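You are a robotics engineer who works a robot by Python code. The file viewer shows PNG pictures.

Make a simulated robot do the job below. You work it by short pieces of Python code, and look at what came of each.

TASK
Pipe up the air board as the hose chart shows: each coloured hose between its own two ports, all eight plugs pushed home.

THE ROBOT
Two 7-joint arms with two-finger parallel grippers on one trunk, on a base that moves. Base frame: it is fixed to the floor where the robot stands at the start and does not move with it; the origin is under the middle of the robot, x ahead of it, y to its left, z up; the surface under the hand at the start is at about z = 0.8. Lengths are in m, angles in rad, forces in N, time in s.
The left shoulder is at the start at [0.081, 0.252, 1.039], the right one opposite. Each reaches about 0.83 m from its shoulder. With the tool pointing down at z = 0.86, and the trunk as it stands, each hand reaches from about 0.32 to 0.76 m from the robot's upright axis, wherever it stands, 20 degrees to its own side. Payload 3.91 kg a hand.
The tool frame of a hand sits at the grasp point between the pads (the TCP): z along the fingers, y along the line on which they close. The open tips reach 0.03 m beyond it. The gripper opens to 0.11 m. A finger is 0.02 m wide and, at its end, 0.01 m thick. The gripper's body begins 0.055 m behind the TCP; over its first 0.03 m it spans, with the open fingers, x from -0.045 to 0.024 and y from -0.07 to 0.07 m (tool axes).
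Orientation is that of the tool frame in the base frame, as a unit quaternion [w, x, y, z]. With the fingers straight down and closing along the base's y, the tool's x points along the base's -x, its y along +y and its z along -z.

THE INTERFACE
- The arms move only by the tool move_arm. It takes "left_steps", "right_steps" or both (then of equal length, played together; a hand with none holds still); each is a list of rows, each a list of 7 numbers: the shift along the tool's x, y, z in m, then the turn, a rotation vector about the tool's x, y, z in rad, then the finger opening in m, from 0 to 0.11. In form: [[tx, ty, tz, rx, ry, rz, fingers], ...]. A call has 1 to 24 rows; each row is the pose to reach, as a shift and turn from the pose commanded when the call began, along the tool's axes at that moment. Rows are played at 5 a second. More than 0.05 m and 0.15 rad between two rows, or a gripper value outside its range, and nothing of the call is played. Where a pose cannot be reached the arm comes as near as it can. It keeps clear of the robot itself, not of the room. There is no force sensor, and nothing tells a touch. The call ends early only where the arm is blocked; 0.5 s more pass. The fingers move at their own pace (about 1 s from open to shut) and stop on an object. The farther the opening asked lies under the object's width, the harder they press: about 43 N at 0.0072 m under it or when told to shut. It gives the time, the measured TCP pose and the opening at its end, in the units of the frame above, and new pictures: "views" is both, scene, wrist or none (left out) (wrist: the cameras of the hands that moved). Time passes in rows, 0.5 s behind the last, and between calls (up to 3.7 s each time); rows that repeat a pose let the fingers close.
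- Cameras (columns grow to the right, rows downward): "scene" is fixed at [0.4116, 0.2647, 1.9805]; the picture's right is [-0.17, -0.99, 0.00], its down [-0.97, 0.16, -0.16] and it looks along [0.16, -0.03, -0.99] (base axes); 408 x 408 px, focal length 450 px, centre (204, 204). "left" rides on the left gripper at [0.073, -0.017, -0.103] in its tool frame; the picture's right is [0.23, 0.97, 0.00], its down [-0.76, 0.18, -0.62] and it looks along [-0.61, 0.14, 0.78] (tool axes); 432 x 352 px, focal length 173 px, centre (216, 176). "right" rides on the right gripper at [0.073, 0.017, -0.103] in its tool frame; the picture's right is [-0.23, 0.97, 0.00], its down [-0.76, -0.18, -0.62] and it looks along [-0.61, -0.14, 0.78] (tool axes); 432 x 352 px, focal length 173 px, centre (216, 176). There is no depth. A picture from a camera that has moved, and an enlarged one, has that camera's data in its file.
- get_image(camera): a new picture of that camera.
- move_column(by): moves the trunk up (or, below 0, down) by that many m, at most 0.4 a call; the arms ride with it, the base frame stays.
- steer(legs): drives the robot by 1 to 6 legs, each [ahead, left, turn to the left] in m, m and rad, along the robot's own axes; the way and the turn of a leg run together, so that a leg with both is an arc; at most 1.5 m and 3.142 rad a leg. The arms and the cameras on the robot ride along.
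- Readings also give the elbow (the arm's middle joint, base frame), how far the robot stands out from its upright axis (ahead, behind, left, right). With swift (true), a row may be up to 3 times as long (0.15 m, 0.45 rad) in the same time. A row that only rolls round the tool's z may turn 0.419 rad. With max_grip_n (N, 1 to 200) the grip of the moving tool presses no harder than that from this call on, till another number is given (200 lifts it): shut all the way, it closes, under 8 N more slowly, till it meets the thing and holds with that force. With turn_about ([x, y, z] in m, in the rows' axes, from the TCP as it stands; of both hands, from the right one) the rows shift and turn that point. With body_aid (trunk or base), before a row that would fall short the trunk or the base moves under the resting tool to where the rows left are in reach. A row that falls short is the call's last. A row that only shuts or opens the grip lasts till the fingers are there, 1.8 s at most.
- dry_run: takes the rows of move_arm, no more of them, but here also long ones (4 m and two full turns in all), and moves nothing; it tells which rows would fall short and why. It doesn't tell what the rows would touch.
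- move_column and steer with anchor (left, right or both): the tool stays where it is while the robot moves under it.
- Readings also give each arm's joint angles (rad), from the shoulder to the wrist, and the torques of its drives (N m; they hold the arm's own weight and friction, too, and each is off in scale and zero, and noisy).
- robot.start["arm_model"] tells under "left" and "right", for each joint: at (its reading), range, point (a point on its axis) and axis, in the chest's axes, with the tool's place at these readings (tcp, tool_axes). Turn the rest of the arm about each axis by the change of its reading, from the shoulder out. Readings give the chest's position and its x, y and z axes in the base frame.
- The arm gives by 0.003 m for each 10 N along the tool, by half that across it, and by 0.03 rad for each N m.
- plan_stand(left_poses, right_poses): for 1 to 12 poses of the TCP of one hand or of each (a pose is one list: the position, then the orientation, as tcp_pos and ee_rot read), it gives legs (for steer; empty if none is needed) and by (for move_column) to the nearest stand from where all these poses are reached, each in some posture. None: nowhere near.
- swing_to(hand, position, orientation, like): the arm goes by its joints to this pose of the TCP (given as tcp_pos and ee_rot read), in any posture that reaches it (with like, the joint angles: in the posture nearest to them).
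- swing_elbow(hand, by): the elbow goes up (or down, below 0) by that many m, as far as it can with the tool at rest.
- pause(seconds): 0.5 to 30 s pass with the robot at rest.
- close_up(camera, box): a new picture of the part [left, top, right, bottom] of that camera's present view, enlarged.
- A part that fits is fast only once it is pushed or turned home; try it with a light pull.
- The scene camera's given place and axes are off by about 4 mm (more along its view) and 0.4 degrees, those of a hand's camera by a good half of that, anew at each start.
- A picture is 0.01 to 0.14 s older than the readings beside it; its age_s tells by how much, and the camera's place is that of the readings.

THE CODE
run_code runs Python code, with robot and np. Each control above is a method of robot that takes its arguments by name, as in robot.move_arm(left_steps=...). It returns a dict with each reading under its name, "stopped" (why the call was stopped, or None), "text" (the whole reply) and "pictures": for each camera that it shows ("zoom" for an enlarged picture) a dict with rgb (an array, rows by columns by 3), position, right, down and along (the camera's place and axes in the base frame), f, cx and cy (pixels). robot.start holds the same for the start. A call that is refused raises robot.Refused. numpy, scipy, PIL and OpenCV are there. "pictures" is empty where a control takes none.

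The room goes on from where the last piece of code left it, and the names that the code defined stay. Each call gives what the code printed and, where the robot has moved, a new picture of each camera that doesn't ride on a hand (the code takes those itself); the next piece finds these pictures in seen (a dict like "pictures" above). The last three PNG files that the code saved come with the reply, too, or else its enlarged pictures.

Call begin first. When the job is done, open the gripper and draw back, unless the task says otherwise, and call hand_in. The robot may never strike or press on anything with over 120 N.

Request:
begin()

```text
The code runs in /workdir/runs/start0.
time_s: 0.0
left_tcp_pos: [0.3397, 0.3602, 1.1055]
left_ee_rot: [0.0, 0.0, 1.0, -0.001]
left_grip_width: 0.1099
left_joint angles: [0.67, 2.112, 0.478, 2.066, 2.323, -1.738, 0.675]
left_joint torques: [4.58, 12.52, 7.13, -4.42, 0.09, -0.06, -0.02]
left_elbow: [0.0902, 0.5305, 1.2244]
right_tcp_pos: [0.4975, 0.0136, 1.0589]
right_ee_rot: [0.0, 0.0, 1.0, 0.0]
right_grip_width: 0.11
right_joint angles: [2.396, 0.091, -1.236, 1.349, -1.403, 1.963, -1.81]
right_joint torques: [17.83, 1.47, 7.44, -0.37, 0.01, 0.09, -0.09]
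right_elbow: [0.409, -0.2541, 1.1257]
trunk travel left (down, up): [-0.3, 0.214]
robot x, y, heading: [-0.0012, 0.0021, -0.001]
stands out: [0.543, 0.316, 0.611, 0.326]
chest position: [0.0636, -0.0007, 1.0501]
chest axes: [[0.8328, 0.0, -0.5536], [0.0, 1.0, 0.0], [0.5536, 0.0, 0.8328]]
at 0 s; pictures: scene
```

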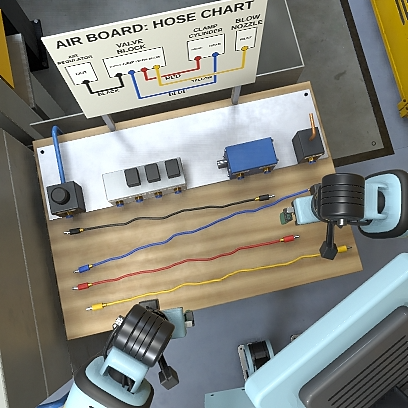

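```python
from PIL import Image
def save(p,name,scale=1):
    im=Image.fromarray(np.asarray(p['rgb']).astype(np.uint8))
    if scale!=1: im=im.resize((int(im.width*scale),int(im.height*scale)),Image.LANCZOS)
    im.save(name)
print(robot.start.keys())
print(robot.start['arm_model'])
r=robot.close_up(camera='scene',box=[40,0,280,130]); z=r['pictures']['zoom']; print({k:v for k,v in z.items() if k!='rgb'}, z['rgb'].shape); save(z,'a.png')
r=robot.close_up(camera='scene',box=[30,130,210,310]); save(r['pictures']['zoom'],'b.png')
r=robot.close_up(camera='scene',box=[190,100,370,280]); save(r['pictures']['zoom'],'c.png')
```

```text
dict_keys(['stopped', 'text', 'time_s', 'left_tcp_pos', 'left_ee_rot', 'left_grip_width', 'left_joint angles', 'left_joint torques', 'left_elbow', 'right_tcp_pos', 'right_ee_rot', 'right_grip_width', 'right_joint angles', 'right_joint torques', 'right_elbow', 'trunk travel left (down, up)', 'robot x, y, heading', 'stands out', 'chest position', 'chest axes', 'pictures', 'arm_model'])
{'left': {'at': [0.66986, 2.1115, 0.47857, 2.06612, 2.32251, -1.7387, 0.67562], 'range': [[-1.15192, 2.96706], [-0.40143, 2.56563], [-2.56563, 2.56563], [0.03491, 2.51327], [-2.86234, 2.86234], [-2.00713, 2.00713], [-3.00197, 3.00197]], 'point': [[0.02, 0.182, 0.0], [0.02, 0.252, 0.0], [-0.0119, 0.3376, 0.0403], [-0.0728, 0.5302, 0.1601], [-0.0209, 0.4889, 0.2386], [0.0936, 0.3602, 0.3567], [0.1241, 0.3602, 0.3109]], 'axis': [[0.0, -1.0, 0.0], [0.7839, 0.0, 0.6209], [0.3196, -0.8574, -0.4035], [0.8336, 0.4569, -0.3106], [-0.5484, 0.6161, -0.5655], [-0.5203, -0.7807, -0.3461], [-0.5538, 0.0, 0.8326]], 'slides': [False, False, False, False, False, False, False], 'tcp': [0.1988, 0.3602, 0.1985], 'tool_axes': [[-0.8326, -0.0006, -0.5538], [-0.0005, 1.0, -0.0004], [0.5538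, 0.0, -0.8326]]}, 'right': {'at': [2.39564, 0.09006, -1.23534, 1.34879, -1.40359, 1.96402, -1.80903], 'range': [[-1.15192, 2.96706], [-0.40143, 2.56563], [-2.56563, 2.56563], [0.03491, 2.51327], [-2.86234, 2.86234], [-2.00713, 2.00713], [-3.00197, 3.00197]], 'point': [[0.02, -0.182, 0.0], [0.02, -0.252, 0.0], [0.0875, -0.261, 0.073], [0.2394, -0.2537, 0.252], [0.2574, -0.1743, 0.3147], [0.251, 0.0132, 0.4066], [0.2815, 0.0132, 0.3608]], 'axis': [[0.0, -1.0, 0.0], [0.7344, 0.0, -0.6787], [0.676, -0.0899, 0.7314], [-0.7136, -0.3278, 0.6192], [-0.0308, 0.8976, 0.4398], [-0.8089, 0.2361, -0.5384], [0.5541, 0.0, -0.8325]], 'slides': [False, False, False, False, False, False, False], 'tcp': [0.3563, 0.0132, 0.2484], 'tool_axes': [[-0.8325, 0.0, -0.5541], [0.0, 1.0, 0.0], [0.5541, 0.0, -0.8325]]}}
{'position': array([0.4116, 0.2647, 1.9805]), 'right': array([-0.1665, -0.986 ,  0.    ]), 'down': array([-0.9736,  0.1644, -0.1584]), 'along': array([ 0.1562, -0.0264, -0.9874]), 'f': 765.6, 'cx': 278.8, 'cy': 346.8, 'age_s': 0.049} (408, 408, 3)
at 0 s; pictures: a.png, b.png, c.png
```

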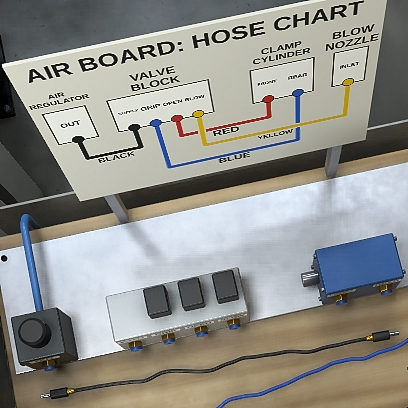

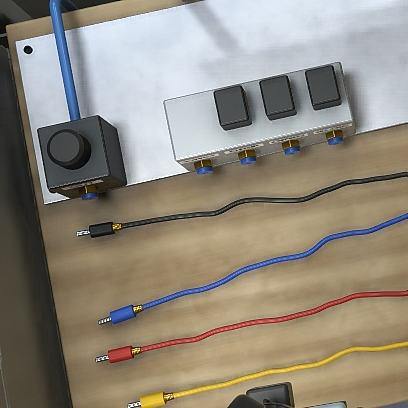

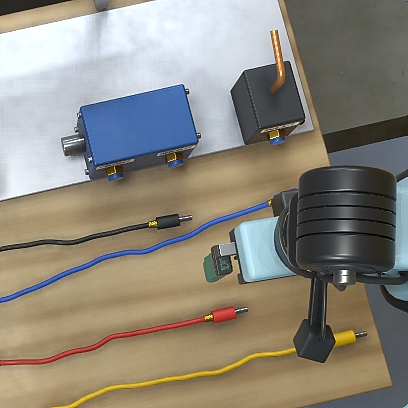

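```python
r=robot.close_up(camera='scene',box=[90,25,170,105]); save(r['pictures']['zoom'],'a.png',2)
r=robot.get_image(camera='left'); print(r['pictures'].keys()); p=r['pictures']['left']; print({k:v for k,v in p.items() if k!='rgb'}); save(p,'b.png',2)
r=robot.get_image(camera='right'); p=r['pictures']['right']; print({k:v for k,v in p.items() if k!='rgb'}); save(p,'c.png',2)
print(r['text'])
```

```text
dict_keys(['left'])
{'position': array([0.2663, 0.3427, 1.2084]), 'right': array([-2.291e-01,  9.734e-01, -3.000e-04]), 'down': array([0.7613, 0.1794, 0.6231]), 'along': array([ 0.6066,  0.1426, -0.7821]), 'f': 173.2, 'cx': 216.0, 'cy': 176.0, 'age_s': 0.029}
{'position': array([0.4255, 0.0312, 1.1619]), 'right': array([0.2285, 0.9735, 0.0011]), 'down': array([ 0.7607, -0.1792,  0.6239]), 'along': array([ 0.6076, -0.1417, -0.7815]), 'f': 173.2, 'cx': 216.0, 'cy': 176.0, 'age_s': 0.044}
taken
at 0 s; pictures: a.png, b.png, c.png
```

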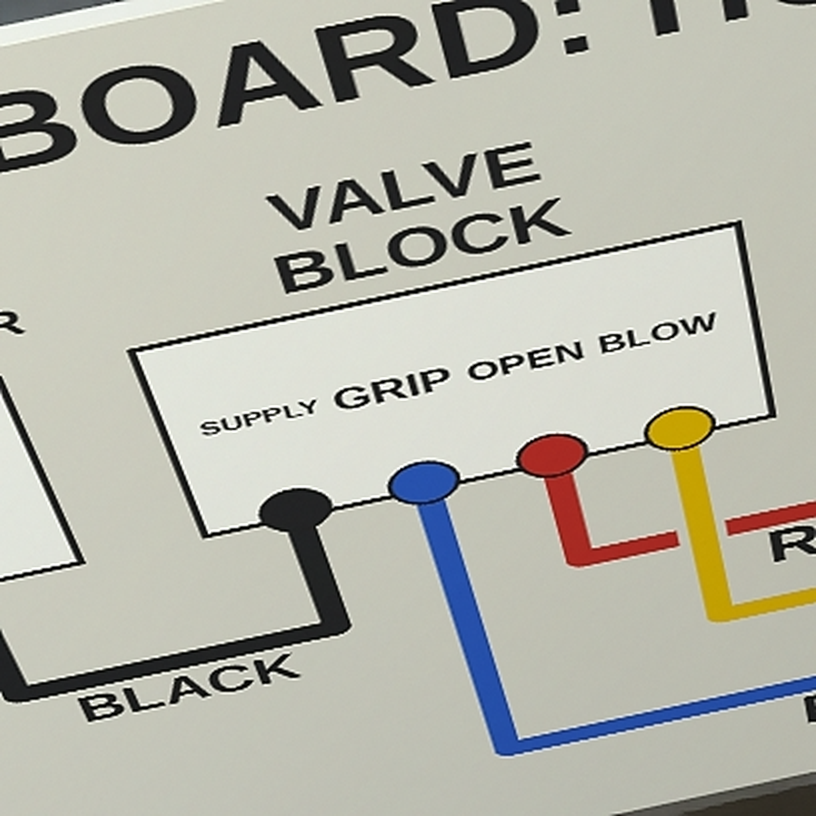

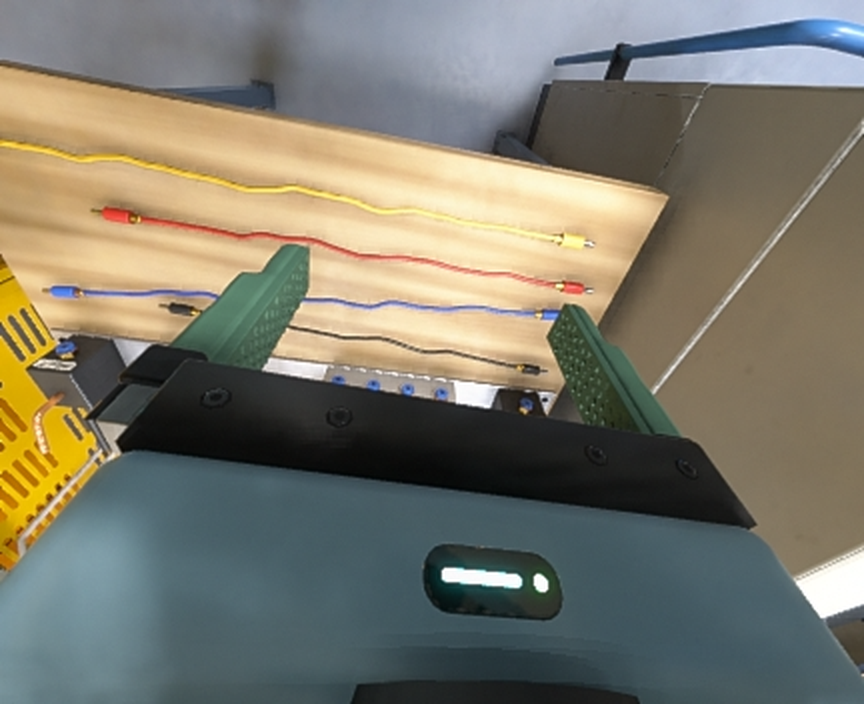

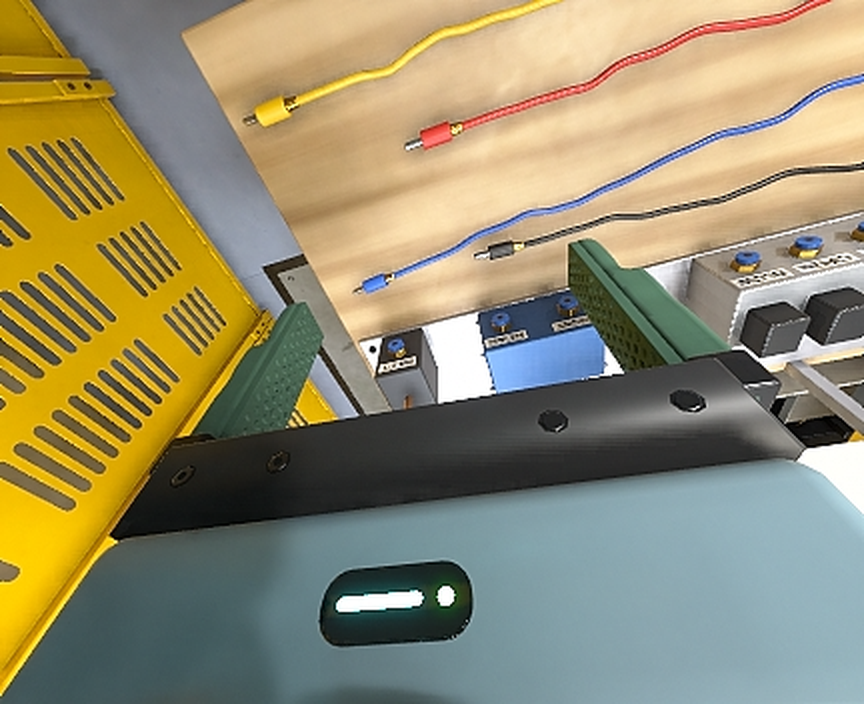

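```python
from scipy.spatial.transform import Rotation as Rot
def ray(p,u,v):
    d=np.array(p['along'])+np.array(p['right'])*(u-p['cx'])/p['f']+np.array(p['down'])*(v-p['cy'])/p['f']
    return np.array(p['position']),d/np.linalg.norm(d)
def onz(p,u,v,z):
    o,d=ray(p,u,v); return o+d*(z-o[2])/d[2]
def proj(p,X):
    d=np.array(X)-np.array(p['position']); w=d@np.array(p['along'])
    return np.array([p['cx']+p['f']*(d@np.array(p['right']))/w, p['cy']+p['f']*(d@np.array(p['down']))/w])
def tri(rays):
    A=np.zeros((3,3));b=np.zeros(3)
    for o,d in rays:
        M=np.eye(3)-np.outer(d,d);A+=M;b+=M@o
    X=np.linalg.solve(A,b)
    return X,[float(np.linalg.norm(np.cross(X-o,d))) for o,d in rays]
np.set_printoptions(precision=4,suppress=True,linewidth=150)
S0=robot.start['pictures']['scene']
for n,(u,v) in dict(blackL=(75,231),blackR=(265,197),blueL=(83,268),blueR=(315,189),redL=(83,286),redR=(288,239),yelL=(97,307),yelR=(343,249),tabFL=(69,341),tabFR=(362,270),tabBR=(312,81),tabBL=(33,141)).items():
    print(n,onz(S0,u,v,0.805))
for n,(u,v) in dict(out=(69,217),v1=(120,205),v2=(139,201),v3=(159,197),v4=(178,192),c1=(240,179),c2=(267,173),noz=(312,162)).items():
    print(n,onz(S0,u,v,0.84))
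r=robot.close_up(camera='right',box=[180,130,310,210]); save(r['pictures']['zoom'],'a.png',2)
r=robot.close_up(camera='right',box=[340,90,432,170]); save(r['pictures']['zoom'],'b.png',2)
r=robot.close_up(camera='scene',box=[170,10,270,100]); save(r['pictures']['zoom'],'c.png',2)
```

```text
blackL [0.5832 0.5783 0.805 ]
blackR [0.5892 0.0707 0.805 ]
blueL [0.4844 0.5696 0.805 ]
blueR [ 0.5882 -0.0644  0.805 ]
redL [0.439  0.5753 0.805 ]
redR [0.4698 0.0324 0.805 ]
yelL [0.3807 0.5466 0.805 ]
yelR [ 0.4204 -0.1036  0.805 ]
tabFL [0.3093 0.627  0.805 ]
tabFR [ 0.3594 -0.1404  0.805 ]
tabBR [ 0.8875 -0.1185  0.805 ]
tabBL [0.8447 0.6605 0.805 ]
out [0.6163 0.5797 0.84  ]
v1 [0.6253 0.447  0.84  ]
v2 [0.6275 0.3975 0.84  ]
v3 [0.6293 0.3453 0.84  ]
v4 [0.634 0.295 0.84 ]
c1 [0.6411 0.1314 0.84  ]
c2 [0.6451 0.0595 0.84  ]
noz [ 0.6544 -0.0615  0.84  ]
at 0 s; pictures: a.png, b.png, c.png
```

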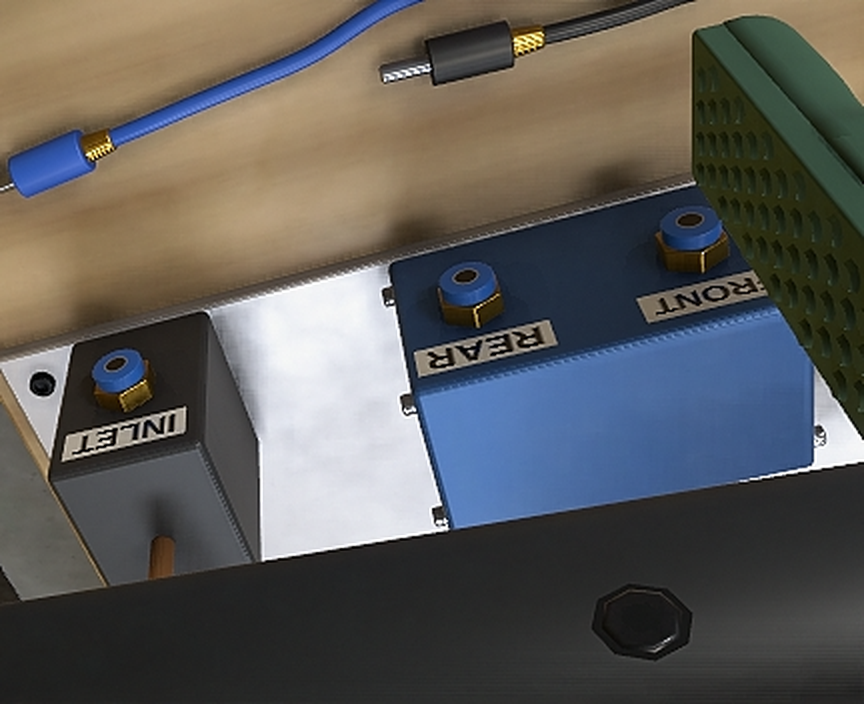

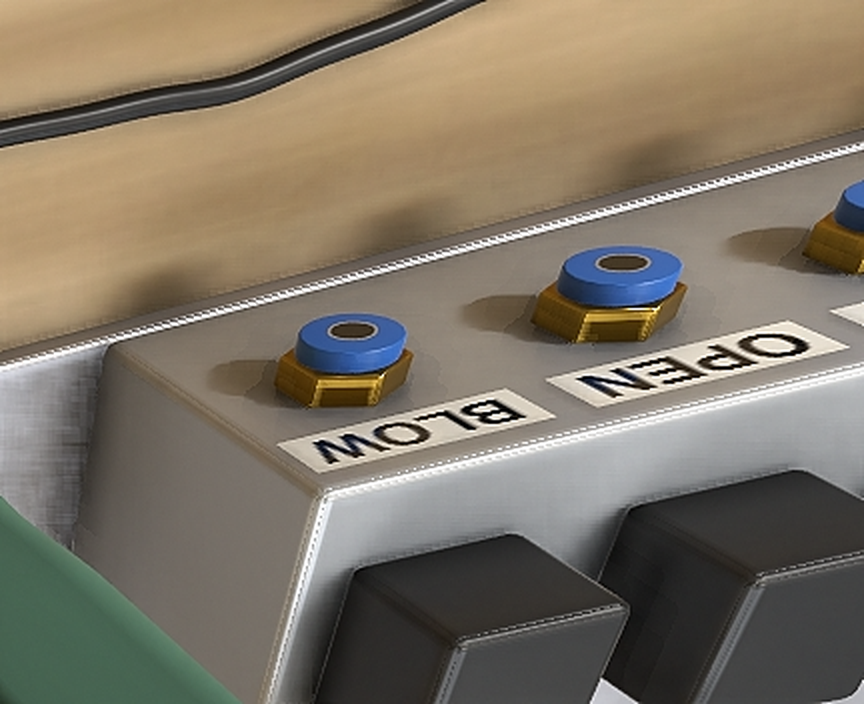

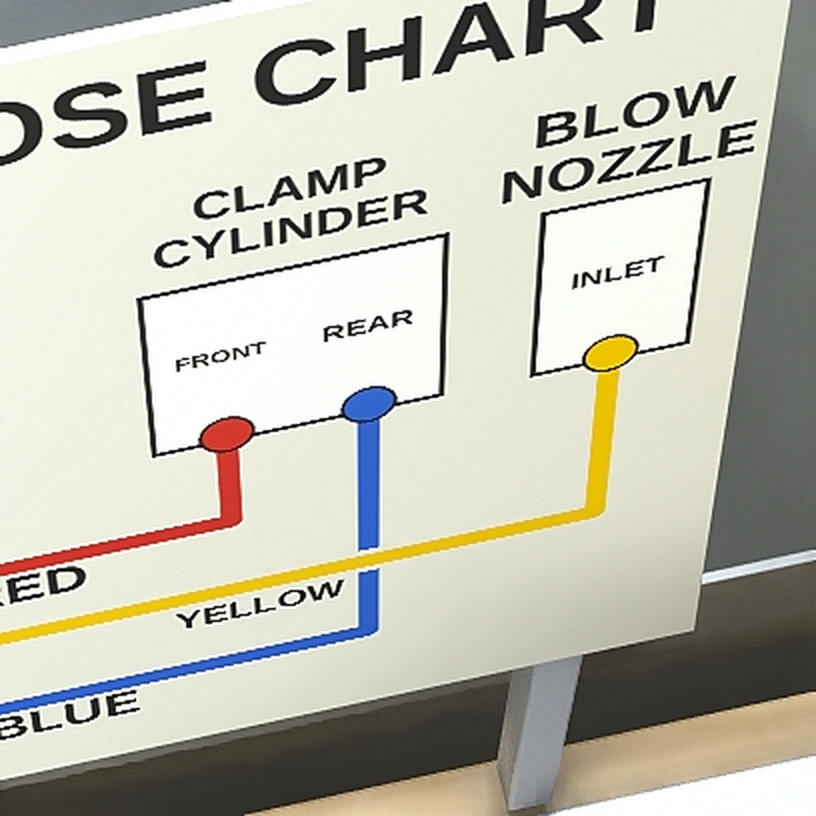

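```python
import cv2
def q2R(q): return Rot.from_quat([q[1],q[2],q[3],q[0]]).as_matrix()
def R2q(R):
    q=Rot.from_matrix(R).as_quat(); return [float(q[3]),float(q[0]),float(q[1]),float(q[2])]
R0=np.array([[-1,0,0],[0,1,0],[0,0,-1.]])
def ori(yaw=0,tilt=0,roll=0):
    # tilt>0: fingers point forward (toward plug tip), hand leans back
    return Rot.from_euler('z',yaw).as_matrix()@Rot.from_euler('x',roll).as_matrix()@Rot.from_euler('y',-tilt).as_matrix()@R0
last=robot.start
CMD={h:[np.array(last[h+'_tcp_pos']),q2R(last[h+'_ee_rot']),0.11] for h in('left','right')}
def meas(h): return np.array(last[h+'_tcp_pos']),q2R(last[h+'_ee_rot'])
def resync(h):
    p,R=meas(h); CMD[h][0]=p; CMD[h][1]=R
def interp(p0,Ra,p1,Rb,dp,dr):
    rv=Rot.from_matrix(Ra.T@Rb).as_rotvec()
    n=max(1,int(np.ceil(max(np.linalg.norm(p1-p0)/dp,np.linalg.norm(rv)/dr)-1e-9)))
    return [(p0+(p1-p0)*k/n,Ra@Rot.from_rotvec(rv*k/n).as_matrix()) for k in range(1,n+1)]
def rows_of(h,poses):
    p0,Ra,_=CMD[h]
    return [[float(x) for x in list(Ra.T@(p-p0))+list(Rot.from_matrix(Ra.T@R).as_rotvec())+[g]] for p,R,g in poses]
def play(h,poses,**kw):
    global last
    for i in range(0,len(poses),24):
        ch=poses[i:i+24]
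        r=robot.move_arm(**{h+'_steps':rows_of(h,ch)},**kw); last=r
        CMD[h]=[ch[-1][0].copy(),ch[-1][1].copy(),ch[-1][2]]
        if r['stopped']:
            print('STOPPED',r['stopped']); resync(h); return False
    return True
def mkpath(h,wps,g=None,dp=0.03,dr=0.12):
    p0,Ra,g0=CMD[h]; g=g0 if g is None else g; poses=[]
    for p,R in wps:
        p=p0 if p is None else np.array(p,float); R=Ra if R is None else R
        poses+=[(a,b,g) for a,b in interp(p0,Ra,p,R,dp,dr)]; p0,Ra=p,R
    return poses
def path(h,wps,g=None,dp=0.03,dr=0.12,hold=0,**kw):
    poses=mkpath(h,wps,g,dp,dr); poses+=[poses[-1]]*hold
    return play(h,poses,**kw)
def go(h,p=None,R=None,**kw): return path(h,[(p,R)],**kw)
def err(h):
    p,R=meas(h); return (p-CMD[h][0])*1000, Rot.from_matrix(R@CMD[h][1].T).as_rotvec()
def st(h):
    p,R=meas(h); e=err(h); print(h,'t',last['time_s'],'p',p,'err mm',e[0].round(1),'rot',e[1],'g',last[h+'_grip_width'],'q',last[h+'_joint angles'],'elb',last[h+'_elbow'])
def dry(h,wps):
    r=robot.dry_run(**{h+'_steps':rows_of(h,[(np.array(p,float),R,CMD[h][2]) for p,R in wps])}); print(r['text'])
dry('left',[((0.54,0.40,0.95),ori(0))])
dry('left',[((0.54,0.58,0.95),ori(0)),((0.60,0.58,0.86),ori(0.06)),((0.583,0.578,0.83),ori(np.pi/2))])
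dry('left',[((0.54,0.2,0.95),ori(0)),((0.589,0.07,0.83),ori(-np.pi/2))])
dry('right',[((0.589,0.07,0.9),ori(-np.pi/2)),((0.589,0.07,0.83),ori(-np.pi/2)),((0.55,0.3,0.9),ori(0)),((0.6,0.447,0.86),ori(0.06))])
ok=go('left',(0.54,0.42,0.96),ori(0)); st('left'); print(last['text'])
p=robot.get_image(camera='left')['pictures']['left']; save(p,'a.png',2)
```

```text
every row is in reach
every row is in reach
left hand would fall short: row 2 (row 2: joint 2 at its end (1 is at the shoulder); short by 0.128 m and 1.082 rad; another posture of the arm reaches the last pose; with body_aid the robot looks for a place from which the rows are in reach)
right hand would fall short: row 3, 4 (row 3: the arm would meet the robot's body; short by 0.206 m and 1.344 rad; no clear posture reaches the last pose from here; it does with the base 0.318 m ahead and 0.318 to the left; with body_aid the robot looks for a place from which the rows are in reach)
left t 2.3 p [0.5378 0.4195 0.9615] err mm [-2.2 -0.5  1.5] rot [-0.002  0.002 -0.   ] g 0.1099 q [-0.07, 2.293, 0.511, 1.552, 2.147, -1.339, 0.323] elb [0.2427, 0.4924, 1.2073]
time_s: 2.3
left_tcp_pos: [0.5378, 0.4195, 0.9615]
left_ee_rot: [-0.001, 0.0, 1.0, -0.001]
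left_grip_width: 0.1099
left_joint angles: [-0.07, 2.293, 0.511, 1.552, 2.147, -1.339, 0.323]
left_joint torques: [11.92, 9.84, 8.34, -3.62, -0.07, 0.0, 0.01]
left_elbow: [0.2427, 0.4924, 1.2073]
right_tcp_pos: [0.4974, 0.0137, 1.0589]
right_ee_rot: [0.001, 0.0, 1.0, 0.0]
right_grip_width: 0.11
right_joint angles: [2.396, 0.091, -1.236, 1.349, -1.403, 1.963, -1.81]
right_joint torques: [17.6, 1.48, 7.6, -0.47, 0.01, 0.12, -0.11]
right_elbow: [0.409, -0.2541, 1.1257]
left joints allow a turn about the tool's z of: [3.316, -2.793]
trunk travel left (down, up): [-0.3, 0.214]
robot x, y, heading: [-0.0012, 0.0021, -0.001]
stands out: [0.584, 0.316, 0.569, 0.326]
chest position: [0.0636, -0.0006, 1.0501]
chest axes: [[0.8328, 0.0, -0.5535], [0.0, 1.0, -0.0001], [0.5535, 0.0001, 0.8328]]
at 2 s; pictures: scene, a.png
```

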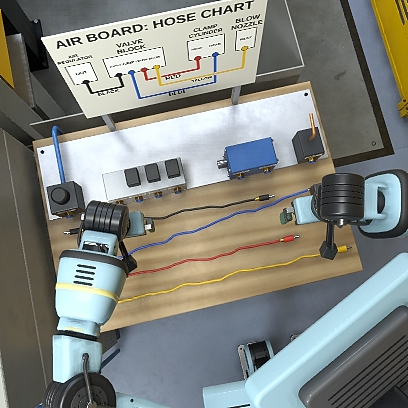

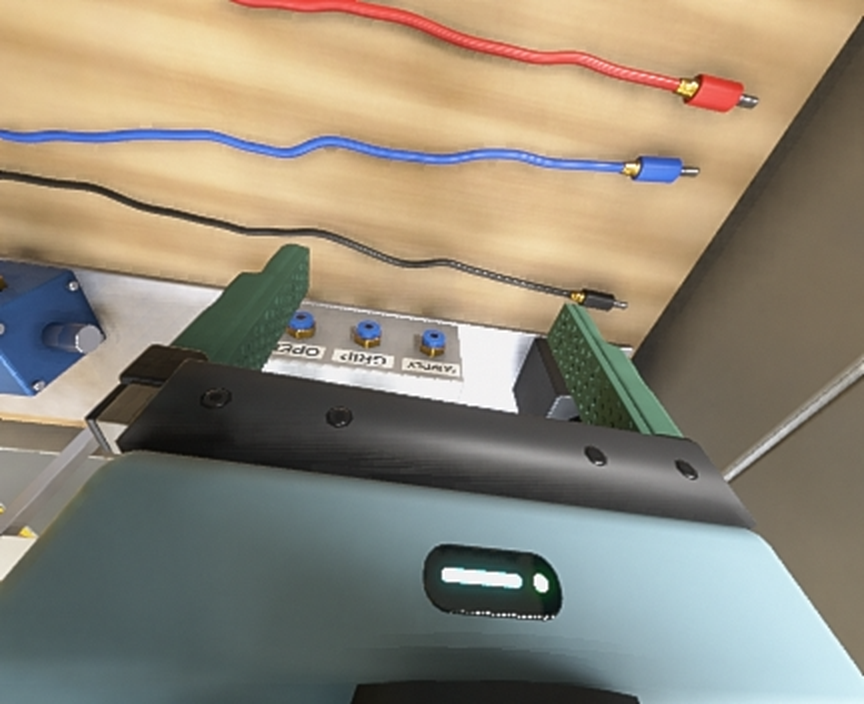

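```python
last=robot.pause(seconds=1); st('left')
def zoom(cam,u,v,w=72):
    W,H=(408,408) if cam=='scene' else (432,352)
    hh=w*H/W
    l=min(max(u-w/2,0),W-w); t=min(max(v-hh/2,0),H-hh)
    return robot.close_up(camera=cam,box=[float(l),float(t),float(l+w),float(t+hh)])['pictures']['zoom']
z=zoom('left',200,170); save(z,'a.png',2); print({k:v for k,v in z.items() if k!='rgb'})
z=zoom('left',330,85); save(z,'b.png',2)
z=zoom('left',298,150); save(z,'c.png',2)
print(onz(S0,255,345,0.1))
```

```text
left t 3.3 p [0.5374 0.4193 0.9619] err mm [-2.6 -0.7  1.9] rot [-0.002  0.     0.   ] g 0.1099 q [-0.066, 2.292, 0.51, 1.555, 2.145, -1.337, 0.325] elb [0.2428, 0.493, 1.2054]
{'position': array([0.4635, 0.4018, 1.064 ]), 'right': array([-0.2275,  0.9738,  0.0004]), 'down': array([0.7607, 0.1775, 0.6243]), 'along': array([ 0.6079,  0.1424, -0.7812]), 'f': 1039.1, 'cx': 312.0, 'cy': 212.0, 'age_s': 0.048}
[0.1078 0.1077 0.1   ]
at 3 s; pictures: scene, a.png, b.png, c.png
```

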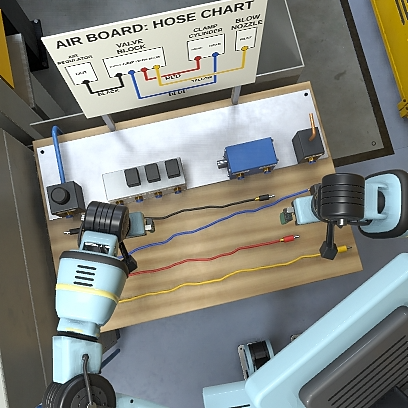

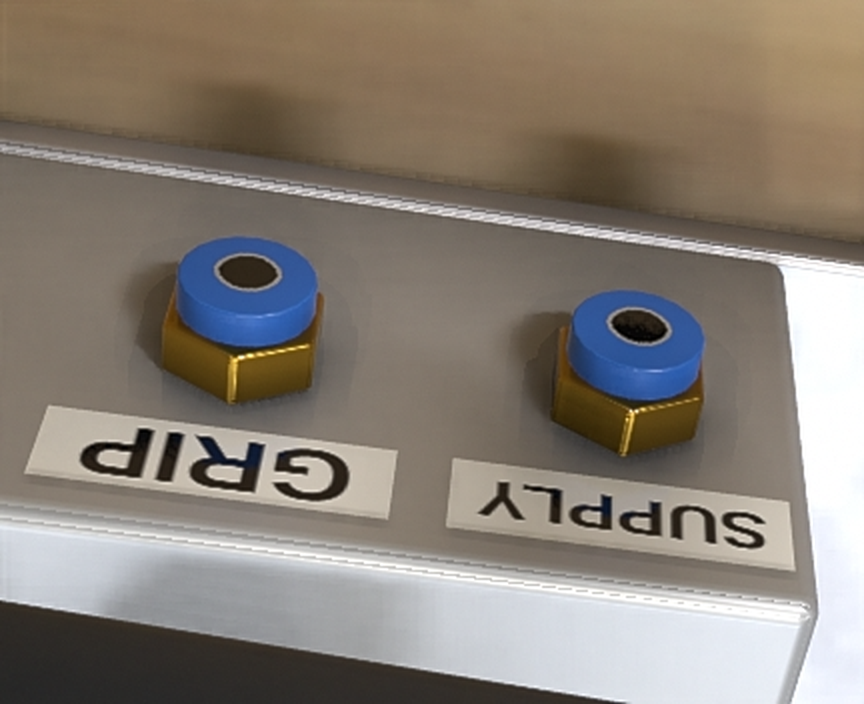

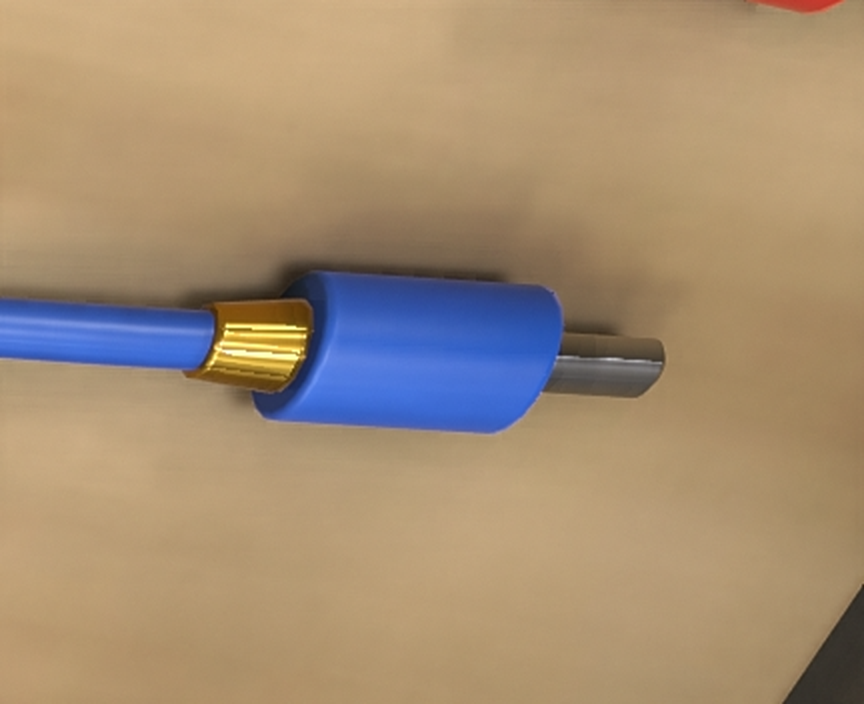

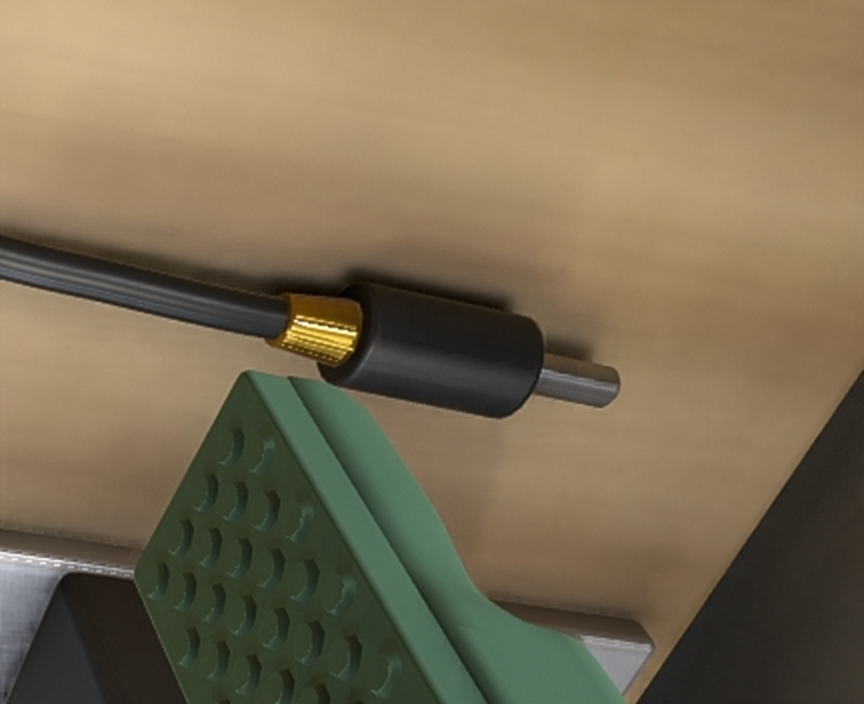

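```python
def holes(z):
    im=np.asarray(z['rgb']).astype(np.float32)
    r_,g_,b_=im[...,0],im[...,1],im[...,2]
    bl=(b_-r_)/(b_+r_+10)
    m=((bl>0.22)&(b_>70)).astype(np.uint8)
    m=cv2.morphologyEx(m,cv2.MORPH_OPEN,np.ones((2,2),np.uint8))
    cs,hi=cv2.findContours(m,cv2.RETR_CCOMP,cv2.CHAIN_APPROX_NONE)
    out=[]
    if hi is None: return out
    for c,h_ in zip(cs,hi[0]):
        if h_[3]>=0 and len(c)>20:
            (x,y),(a,b),an=cv2.fitEllipse(c); A=cv2.contourArea(c)
            if A>60 and abs(A/(np.pi*a*b/4)-1)<0.08: out.append((x+0.5,y+0.5,max(a,b),min(a,b)))
    return out
PORT={n:np.array(v) for n,v in dict(OUT=(0.6163,0.5797,0.84),SUPPLY=(0.6253,0.447,0.84),GRIP=(0.6275,0.3975,0.84),OPEN=(0.6293,0.3453,0.84),BLOW=(0.634,0.295,0.84),FRONT=(0.6411,0.1314,0.84),REAR=(0.6451,0.0595,0.84),INLET=(0.6544,-0.0615,0.84)).items()}
OBS=[]
def survey(h,names=None,tol=40):
    p=robot.get_image(camera=h)['pictures'][h]; got=[]
    for n in (names or PORT):
        if (PORT[n]-p['position'])@p['along']<0.05: continue
        u,v=proj(p,PORT[n])
        if not(12<u<420 and 12<v<215): continue
        z=zoom(h,u,v); e=proj(z,PORT[n]); hs=holes(z)
        if not hs: continue
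        b=min(hs,key=lambda k:np.hypot(k[0]-e[0],k[1]-e[1]))
        if np.hypot(b[0]-e[0],b[1]-e[1])<tol:
            OBS.append(dict(h=h,n=n,uv=b[:2],ax=b[2:],z={k:v for k,v in z.items() if k!='rgb'},t=last['time_s'],tcp=meas(h))); got.append((n,(np.array(b[:2])-e).round(1).tolist(),round(b[2],1),round(b[3],1)))
    print(h,got); return p
survey('left',tol=70)
for pos,yaw,tilt in [((0.54,0.52,0.94),0,0),((0.50,0.36,0.94),0,0.3),((0.52,0.30,0.95),0.5,0.2),((0.52,0.5,0.95),-0.5,0.2)]:
    go('left',pos,ori(yaw,tilt),hold=3); st('left'); p=survey('left',tol=70)
save(p,'a.png',2)
for n in PORT:
    rs=[ray(o['z'],*o['uv']) for o in OBS if o['n']==n]
    if len(rs)>1: X,e=tri(rs); print(n,X,np.round(np.array(e)*1000,1))
```

```text
left [('SUPPLY', [-17.7, -15.4], 33.9, 20.0), ('GRIP', [-29.3, -14.8], 35.0, 20.6), ('OPEN', [-30.1, -10.9], 37.3, 20.8)]
left t 4.8 p [0.5387 0.521  0.9399] err mm [-1.3  1.  -0.1] rot [-0.002  0.     0.   ] g 0.1099 q [-0.126, 2.182, 0.473, 1.342, 2.096, -1.375, 0.072] elb [0.2311, 0.5169, 1.1739]
left [('OUT', [-28.0, -16.3], 37.6, 22.5), ('OPEN', [-65.2, -17.6], 52.1, 21.4)]
left t 6.7 p [0.4987 0.3626 0.94  ] err mm [-1.3  2.6  0. ] rot [ 0.0023 -0.001  -0.0017] g 0.1099 q [0.127, 2.155, 0.436, 2.042, 1.792, -1.037, 0.747] elb [0.1917, 0.5219, 1.1998]
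left [('OUT', [-1.6, 6.5], 34.9, 22.2), ('SUPPLY', [-9.9, 3.7], 32.5, 24.6), ('GRIP', [-20.0, 4.1], 32.4, 25.8), ('OPEN', [-20.1, 6.9], 35.3, 29.2), ('BLOW', [-26.4, 3.0], 36.3, 27.4), ('FRONT', [-53.2, 5.8], 44.2, 24.3)]
left t 8.4 p [0.5208 0.2986 0.9495] err mm [ 0.8 -1.4 -0.5] rot [0.0043 0.0003 0.0045] g 0.1099 q [-0.075, 2.391, 0.656, 1.913, 1.909, -1.171, 1.346] elb [0.2597, 0.4668, 1.2268]
left [('SUPPLY', [11.5, -3.7], 29.3, 16.9), ('GRIP', [2.8, -7.0], 31.0, 19.3), ('OPEN', [-0.7, -5.6], 33.7, 22.1), ('BLOW', [-4.5, -13.5], 38.2, 25.1)]
left t 11.0 p [0.5212 0.5    0.9499] err mm [ 1.2  0.  -0.1] rot [0.002  0.0032 0.0028] g 0.1099 q [-0.044, 1.944, 0.635, 1.566, 1.925, -1.354, -0.29] elb [0.1835, 0.5543, 1.1364]
left [('SUPPLY', [-45.9, 6.6], 33.2, 21.9), ('GRIP', [-47.9, 9.6], 32.7, 20.1), ('OPEN', [-39.6, 11.4], 31.6, 18.0)]
OUT [0.6059 0.5677 0.8504] [0.4 0.4]
SUPPLY [0.6142 0.4389 0.8499] [0.5 0.5 1.4 0.8]
GRIP [0.6177 0.3896 0.8494] [0.4 0.6 1.4 0.8]
OPEN [0.6209 0.34   0.8491] [0.4 0.5 0.7 1.3 0.9]
BLOW [0.6241 0.2903 0.8486] [1.1 1.1]
at 11 s; pictures: scene, a.png
```

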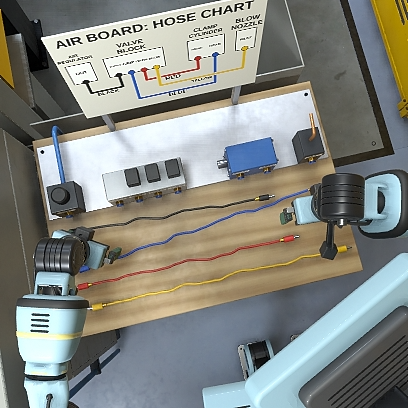

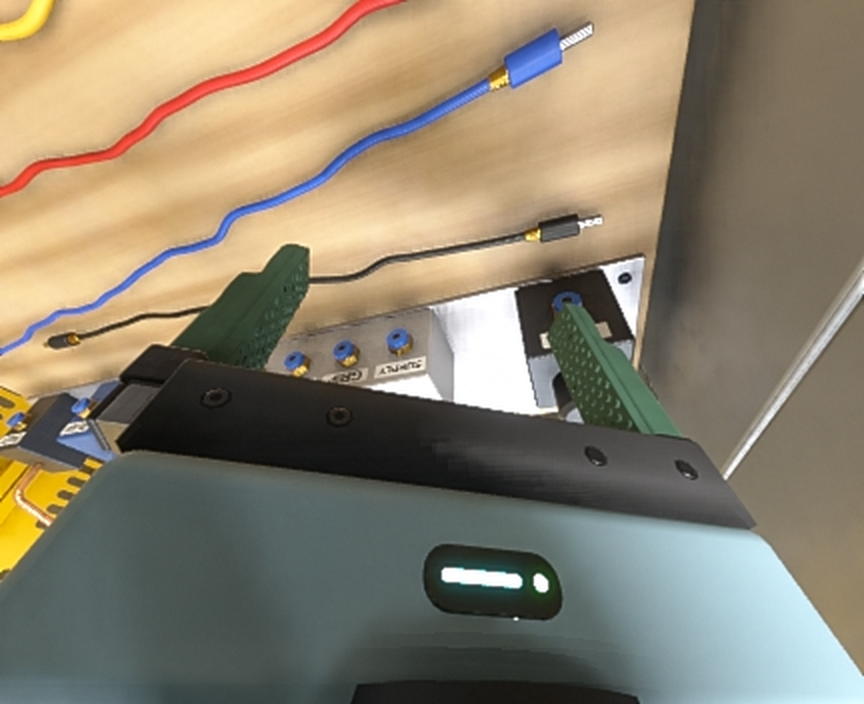

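```python
for n in PORT:
    rs=[ray(o['z'],*o['uv']) for o in OBS if o['n']==n]
    if len(rs)>1: PORT[n]=tri(rs)[0]
    else: PORT[n]=PORT[n]+np.array([-0.01,-0.004,0.009])
for pos,yaw,tilt in [((0.55,0.55,0.91),0.06,0),((0.54,0.52,0.92),0.8,0.1),((0.55,0.43,0.90),0.06,0),((0.55,0.40,0.92),-0.8,0.1),((0.55,0.33,0.90),0.06,0),((0.54,0.28,0.92),-0.5,0.1),((0.50,0.36,0.92),0.06,0.45),((0.48,0.5,0.92),0.06,0.45)]:
    go('left',pos,ori(yaw,tilt),hold=4); st('left'); p=survey('left',tol=40)
for pos,yaw,tilt in [((0.52,0.02,0.96),0,0.1),((0.57,-0.06,0.91),0.06,0),((0.57,0.06,0.91),0.06,0),((0.56,0.10,0.92),0.7,0.1),((0.53,0.1,0.93),0.3,0.4),((0.56,0.02,0.93),-0.5,0.1),((0.54,-0.08,0.93),0.8,0.2),((0.52,-0.05,0.93),0.0,0.4)]:
    dry('right',[(pos,ori(yaw,tilt))])
```

```text
left t 12.8 p [0.549  0.5502 0.9102] err mm [-1.   0.2  0.2] rot [ 0.002   0.0001 -0.002 ] g 0.1099 q [-0.276, 2.15, 0.578, 1.222, 2.046, -1.372, 0.052] elb [0.245, 0.5203, 1.1451]
left [('OUT', [2.1, -1.8], 43.5, 27.5), ('GRIP', [3.9, -2.3], 63.3, 26.6)]
left t 15.1 p [0.54   0.5192 0.9185] err mm [ 0.  -0.8 -1.5] rot [ 0.0037 -0.0005 -0.0017] g 0.1099 q [-0.103, 2.149, 0.449, 1.459, 1.967, -1.267, 0.97] elb [0.2246, 0.5272, 1.1691]
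left [('OUT', [1.3, -8.1], 39.6, 21.6), ('SUPPLY', [-1.1, -16.2], 72.0, 32.6), ('GRIP', [-6.3, -25.8], 110.7, 37.7)]
left t 17.4 p [0.5496 0.4306 0.8996] err mm [-0.4  0.6 -0.4] rot [ 0.0061 -0.0018 -0.002 ] g 0.1099 q [-0.248, 2.238, 0.604, 1.529, 2.028, -1.272, 0.398] elb [0.2597, 0.5016, 1.1651]
left [('SUPPLY', [-3.7, -2.0], 43.0, 28.7), ('GRIP', [-3.8, -2.2], 46.3, 29.8), ('BLOW', [-4.3, -0.5], 62.0, 29.4)]
left t 19.9 p [0.5483 0.4006 0.9193] err mm [-1.7  0.6 -0.7] rot [ 0.0037 -0.0036  0.002 ] g 0.1099 q [-0.253, 2.171, 0.733, 1.607, 1.991, -1.278, -0.377] elb [0.247, 0.5152, 1.1592]
left [('SUPPLY', [1.4, 18.3], 46.6, 27.9), ('GRIP', [3.7, 15.4], 40.5, 24.4), ('OPEN', [5.5, 13.9], 37.0, 21.3)]
left t 22.4 p [0.5496 0.3289 0.8996] err mm [-0.4 -1.1 -0.4] rot [ 0.002   0.0001 -0.    ] g 0.1099 q [-0.264, 2.402, 0.646, 1.655, 2.084, -1.19, 0.628] elb [0.2922, 0.4638, 1.1869]
left [('SUPPLY', [-6.1, -1.1], 43.1, 24.2), ('GRIP', [-5.0, -1.4], 41.9, 26.8), ('OPEN', [-4.2, -1.2], 43.6, 30.0), ('BLOW', [-3.6, -0.3], 45.7, 30.1)]
left t 24.3 p [0.5391 0.2804 0.9184] err mm [-0.9  0.4 -1.6] rot [ 0.0059  0.0035 -0.0014] g 0.1099 q [-0.248, 2.386, 0.757, 1.78, 2.016, -1.152, 0.239] elb [0.2854, 0.4669, 1.1918]
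left [('SUPPLY', [-12.0, 11.3], 58.8, 29.2), ('GRIP', [-9.8, 10.6], 49.7, 29.0), ('BLOW', [-6.8, 11.1], 39.5, 27.9)]
left t 26.4 p [0.4995 0.3595 0.9196] err mm [-0.5 -0.5 -0.4] rot [ 0.004  -0.     -0.0057] g 0.1099 q [0.051, 2.028, 0.511, 2.161, 1.473, -1.026, 0.995] elb [0.1826, 0.5417, 1.1631]
left [('OUT', [-7.2, 0.2], 33.5, 23.5), ('SUPPLY', [-3.5, 1.4], 33.3, 27.4), ('GRIP', [-2.9, 1.9], 33.8, 29.0), ('OPEN', [-2.3, 2.8], 36.0, 30.8), ('FRONT', [6.3, 10.8], 49.4, 30.4)]
left t 28.3 p [0.4794 0.5013 0.9194] err mm [-0.6  1.3 -0.6] rot [0.0022 0.0019 0.0021] g 0.1099 q [0.372, 1.524, 0.407, 1.981, 1.403, -1.361, 0.463] elb [0.1094, 0.5849, 1.0303]
left [('OPEN', [9.7, 8.6], 42.3, 30.3), ('BLOW', [10.7, 10.3], 45.3, 29.5)]
every row is in reach
every row is in reach
every row is in reach
every row is in reach
every row is in reach
every row is in reach
every row is in reach
every row is in reach
at 28 s; pictures: scene, 112_zoom.png, 113_zoom.png, 114_zoom.png
```

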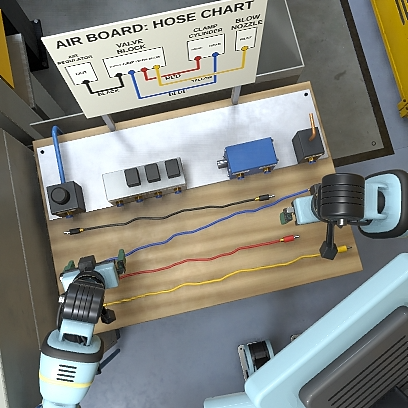

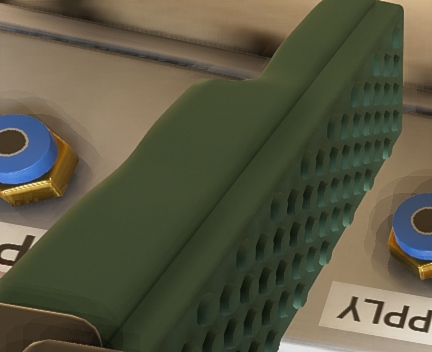

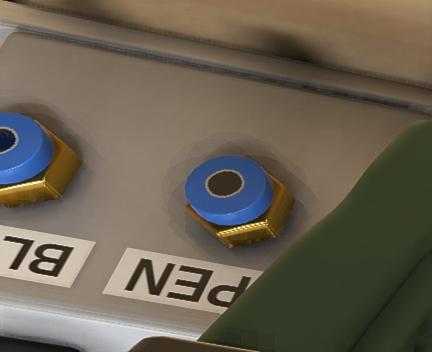

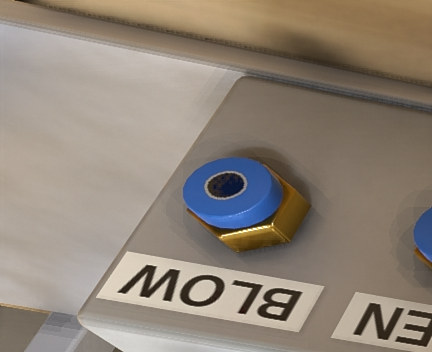

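```python
for pos,yaw,tilt in [((0.52,0.02,0.96),0,0.1),((0.57,-0.06,0.92),0.06,0),((0.57,0.06,0.92),0.06,0),((0.56,0.10,0.92),0.7,0.1),((0.53,0.1,0.93),0.3,0.4),((0.56,0.02,0.93),-0.5,0.1),((0.54,-0.08,0.93),0.8,0.2),((0.52,-0.05,0.93),0.0,0.4)]:
    ok=go('right',pos,ori(yaw,tilt),hold=4); st('right'); p=survey('right',tol=70)
    if not ok: break
save(p,'a.png',2)
from scipy.optimize import least_squares
CAL={'left':np.zeros(6),'right':np.zeros(6)}
def fix(z,h,c=None):
    c=CAL[h] if c is None else c
    C=np.array([z['right'],z['down'],z['along']]).T
    U,_,Vt=np.linalg.svd(C); C=U@Vt
    C2=C@Rot.from_rotvec(c[3:]).as_matrix()
    o=dict(z); o['position']=np.array(z['position'])+C@c[:3]; o['right'],o['down'],o['along']=C2.T
    return o
def bundle(obs,verbose=True):
    names=list(PORT); views=sorted({(o['h'],o['t']) for o in obs})
    def f(x):
        P={n:x[12+3*i:15+3*i] for i,n in enumerate(names)}; res=[]
        V=x[36:].reshape(-1,6)
        for o in obs:
            z=fix(o['z'],o['h'],x[:6] if o['h']=='left' else x[6:12]); z=fix(z,o['h'],V[views.index((o['h'],o['t']))])
            res+=list((proj(z,P[o['n']])-o['uv'])/0.7)
        res+=list(x[:12]/np.array(([0.0025]*3+[0.004]*3)*2))
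        res+=list((V/np.array([0.0004]*3+[0.0015]*3)).ravel())
        return np.array(res)
    x0=np.concatenate([CAL['left'],CAL['right']]+[PORT[n] for n in names]+[np.zeros(6*len(views))])
    s=least_squares(f,x0,loss='soft_l1',x_scale=0.001); x=s.x
    cov=np.linalg.pinv(s.jac.T@s.jac); sd=np.sqrt(np.diag(cov))
    CAL['left'],CAL['right']=x[:6],x[6:12]
    for i,n in enumerate(names): PORT[n]=x[12+3*i:15+3*i]; print(n,PORT[n],(sd[12+3*i:15+3*i]*1000).round(2))
    print(CAL,sd[:12]); print('rms px',np.sqrt(np.mean(s.fun[:2*len(obs)]**2))*0.7,'view rms',np.sqrt((x[36:].reshape(-1,6)**2).mean(0))*1000)
    return s
s=bundle(OBS)
```

```text
right t 30.0 p [0.52   0.0206 0.9604] err mm [0.  0.6 0.4] rot [-0.002  -0.002  -0.0001] g 0.11 q [2.382, 0.145, -1.518, 1.48, -1.457, 1.649, -1.798] elb [0.4073, -0.2705, 1.1132]
right [('BLOW', [7.5, 1.5], 55.5, 22.4), ('REAR', [0.2, 16.0], 32.7, 22.4), ('INLET', [4.8, 11.6], 30.4, 19.7)]
right t 31.7 p [ 0.5719 -0.06    0.9218] err mm [1.9 0.  1.8] rot [ 0.0001 -0.004  -0.006 ] g 0.11 q [2.283, 0.291, -1.545, 1.381, -1.464, 1.653, -2.101] elb [0.4041, -0.3195, 1.085]
right [('FRONT', [-1.7, 16.7], 60.2, 24.8), ('INLET', [13.8, 13.7], 40.5, 26.6)]
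right t 33.4 p [0.5711 0.0607 0.9199] err mm [ 1.1  0.7 -0.1] rot [ 0.0001 -0.004  -0.006 ] g 0.11 q [2.279, -0.063, -1.541, 1.04, -1.478, 1.651, -2.087] elb [0.4049, -0.2049, 1.0834]
right [('FRONT', [-10.2, 13.4], 44.6, 26.3), ('REAR', [2.2, 14.2], 40.6, 25.5)]
right t 35.5 p [0.5611 0.0994 0.9203] err mm [ 1.1 -0.6  0.3] rot [ 0.0013 -0.0038 -0.0034] g 0.11 q [2.272, -0.11, -1.52, 1.077, -1.536, 1.569, -2.649] elb [0.4044, -0.1855, 1.0768]
right [('FRONT', [-10.6, 6.1], 39.3, 25.7), ('INLET', [2.9, 13.6], 73.5, 30.7)]
right t 37.4 p [0.5312 0.0998 0.9308] err mm [ 1.2 -0.2  0.8] rot [0.0003 0.0009 0.0012] g 0.11 q [2.339, 0.014, -1.581, 1.513, -1.763, 1.429, -1.92] elb [0.4101, -0.2243, 1.0993]
right [('OPEN', [12.2, -4.4], 38.3, 23.7), ('FRONT', [-5.8, 9.9], 34.7, 28.6), ('REAR', [3.8, 12.9], 36.4, 29.0), ('INLET', [10.6, 12.4], 42.5, 28.7)]
right t 39.9 p [0.5609 0.0186 0.9292] err mm [ 0.9 -1.4 -0.8] rot [ 0.0036 -0.0041  0.0045] g 0.11 q [2.337, 0.084, -1.585, 1.297, -1.499, 1.632, -1.435] elb [0.4115, -0.2517, 1.0995]
right [('FRONT', [0.1, 21.0], 65.5, 31.6), ('REAR', [14.7, 13.7], 45.8, 26.9), ('INLET', [14.7, 7.0], 33.9, 18.4)]
right t 43.0 p [ 0.541  -0.0811  0.9303] err mm [ 1.  -1.1  0.3] rot [-0.0062 -0.0048 -0.0021] g 0.11 q [2.272, 0.497, -1.487, 1.717, -1.539, 1.515, -2.71] elb [0.3839, -0.3816, 1.0765]
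right [('REAR', [-7.2, 8.7], 30.9, 18.7), ('INLET', [-2.0, 9.8], 36.6, 26.1)]
right t 45.3 p [ 0.5198 -0.0515  0.9302] err mm [-0.2 -1.5  0.2] rot [0.0016 0.0013 0.0024] g 0.11 q [2.316, 0.403, -1.555, 1.897, -1.803, 1.564, -1.651] elb [0.3969, -0.3578, 1.0886]
right [('FRONT', [-12.0, 4.8], 45.0, 29.8), ('INLET', [4.8, 2.8], 32.7, 27.0)]
OUT [0.607  0.565  0.8504] [0.7  0.73 1.28]
SUPPLY [0.6145 0.4355 0.8509] [0.54 0.56 1.05]
GRIP [0.6178 0.386  0.8507] [0.5  0.56 1.02]
OPEN [0.621  0.3364 0.8507] [0.52 0.56 1.01]
BLOW [0.624  0.2867 0.8508] [0.56 0.55 1.01]
FRONT [0.6346 0.1226 0.8505] [0.62 0.54 1.06]
REAR [0.6396 0.0529 0.85  ] [0.67 0.62 1.15]
INLET [ 0.6471 -0.0667  0.8502] [0.67 0.83 1.19]
{'left': array([-0.0028,  0.0002, -0.002 ,  0.    , -0.0013, -0.0014]), 'right': array([-0.002 ,  0.001 ,  0.0017,  0.0017, -0.0023,  0.0052])} [0.0007 0.0009 0.0009 0.002  0.0019 0.0016 0.0007 0.001  0.001  0.0025 0.0023 0.002 ]
rms px 0.2165891609373801 view rms [0.4077 0.3322 0.2774 1.1124 1.2766 0.6498]
at 45 s; pictures: scene, a.png
```

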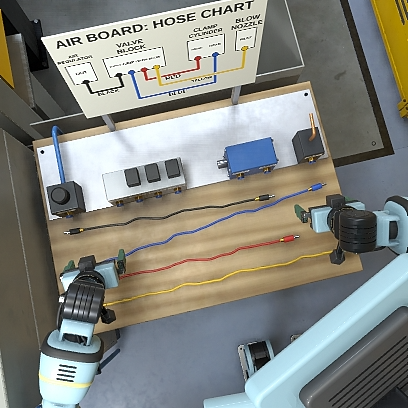

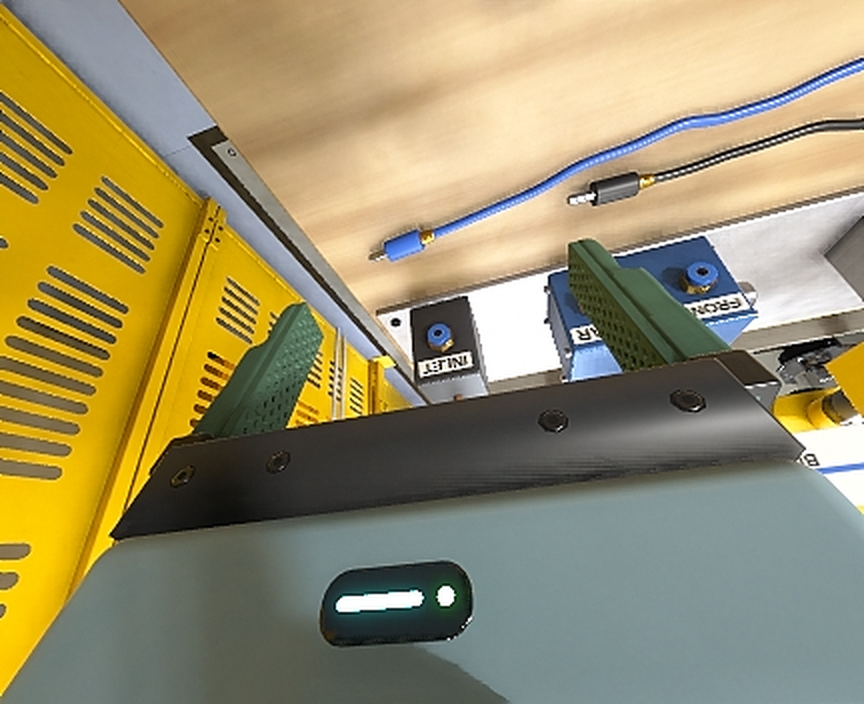

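```python
YAW=0.0634; AX=np.array([np.cos(YAW),np.sin(YAW),0]); LAT=np.array([-np.sin(YAW),np.cos(YAW),0]); UP=np.array([0,0,1.])
def img(h): return fix(robot.get_image(camera=h)['pictures'][h],h) if h!='scene' else robot.get_image(camera=h)['pictures'][h]
def zat(h,X,w=72,p=None):
    p=p or img(h); u,v=proj(p,X); z=zoom(h,u,v,w); return fix(z,h) if h!='scene' else z
def onplane(p,u,v,X0,n):
    o,d=ray(p,u,v); return o+d*((X0-o)@n)/(d@n)
zr=zat('right',(0.58,0.06,0.808)); save(zr,'a.png',2)
zs=zat('scene',(0.589,0.07,0.805),68); save(zs,'b.png',2)
zn=zat('right',PORT['INLET']+np.array([0.01,0,0.01])); save(zn,'c.png',2)
```

```text
at 45 s; pictures: a.png, b.png, c.png
```

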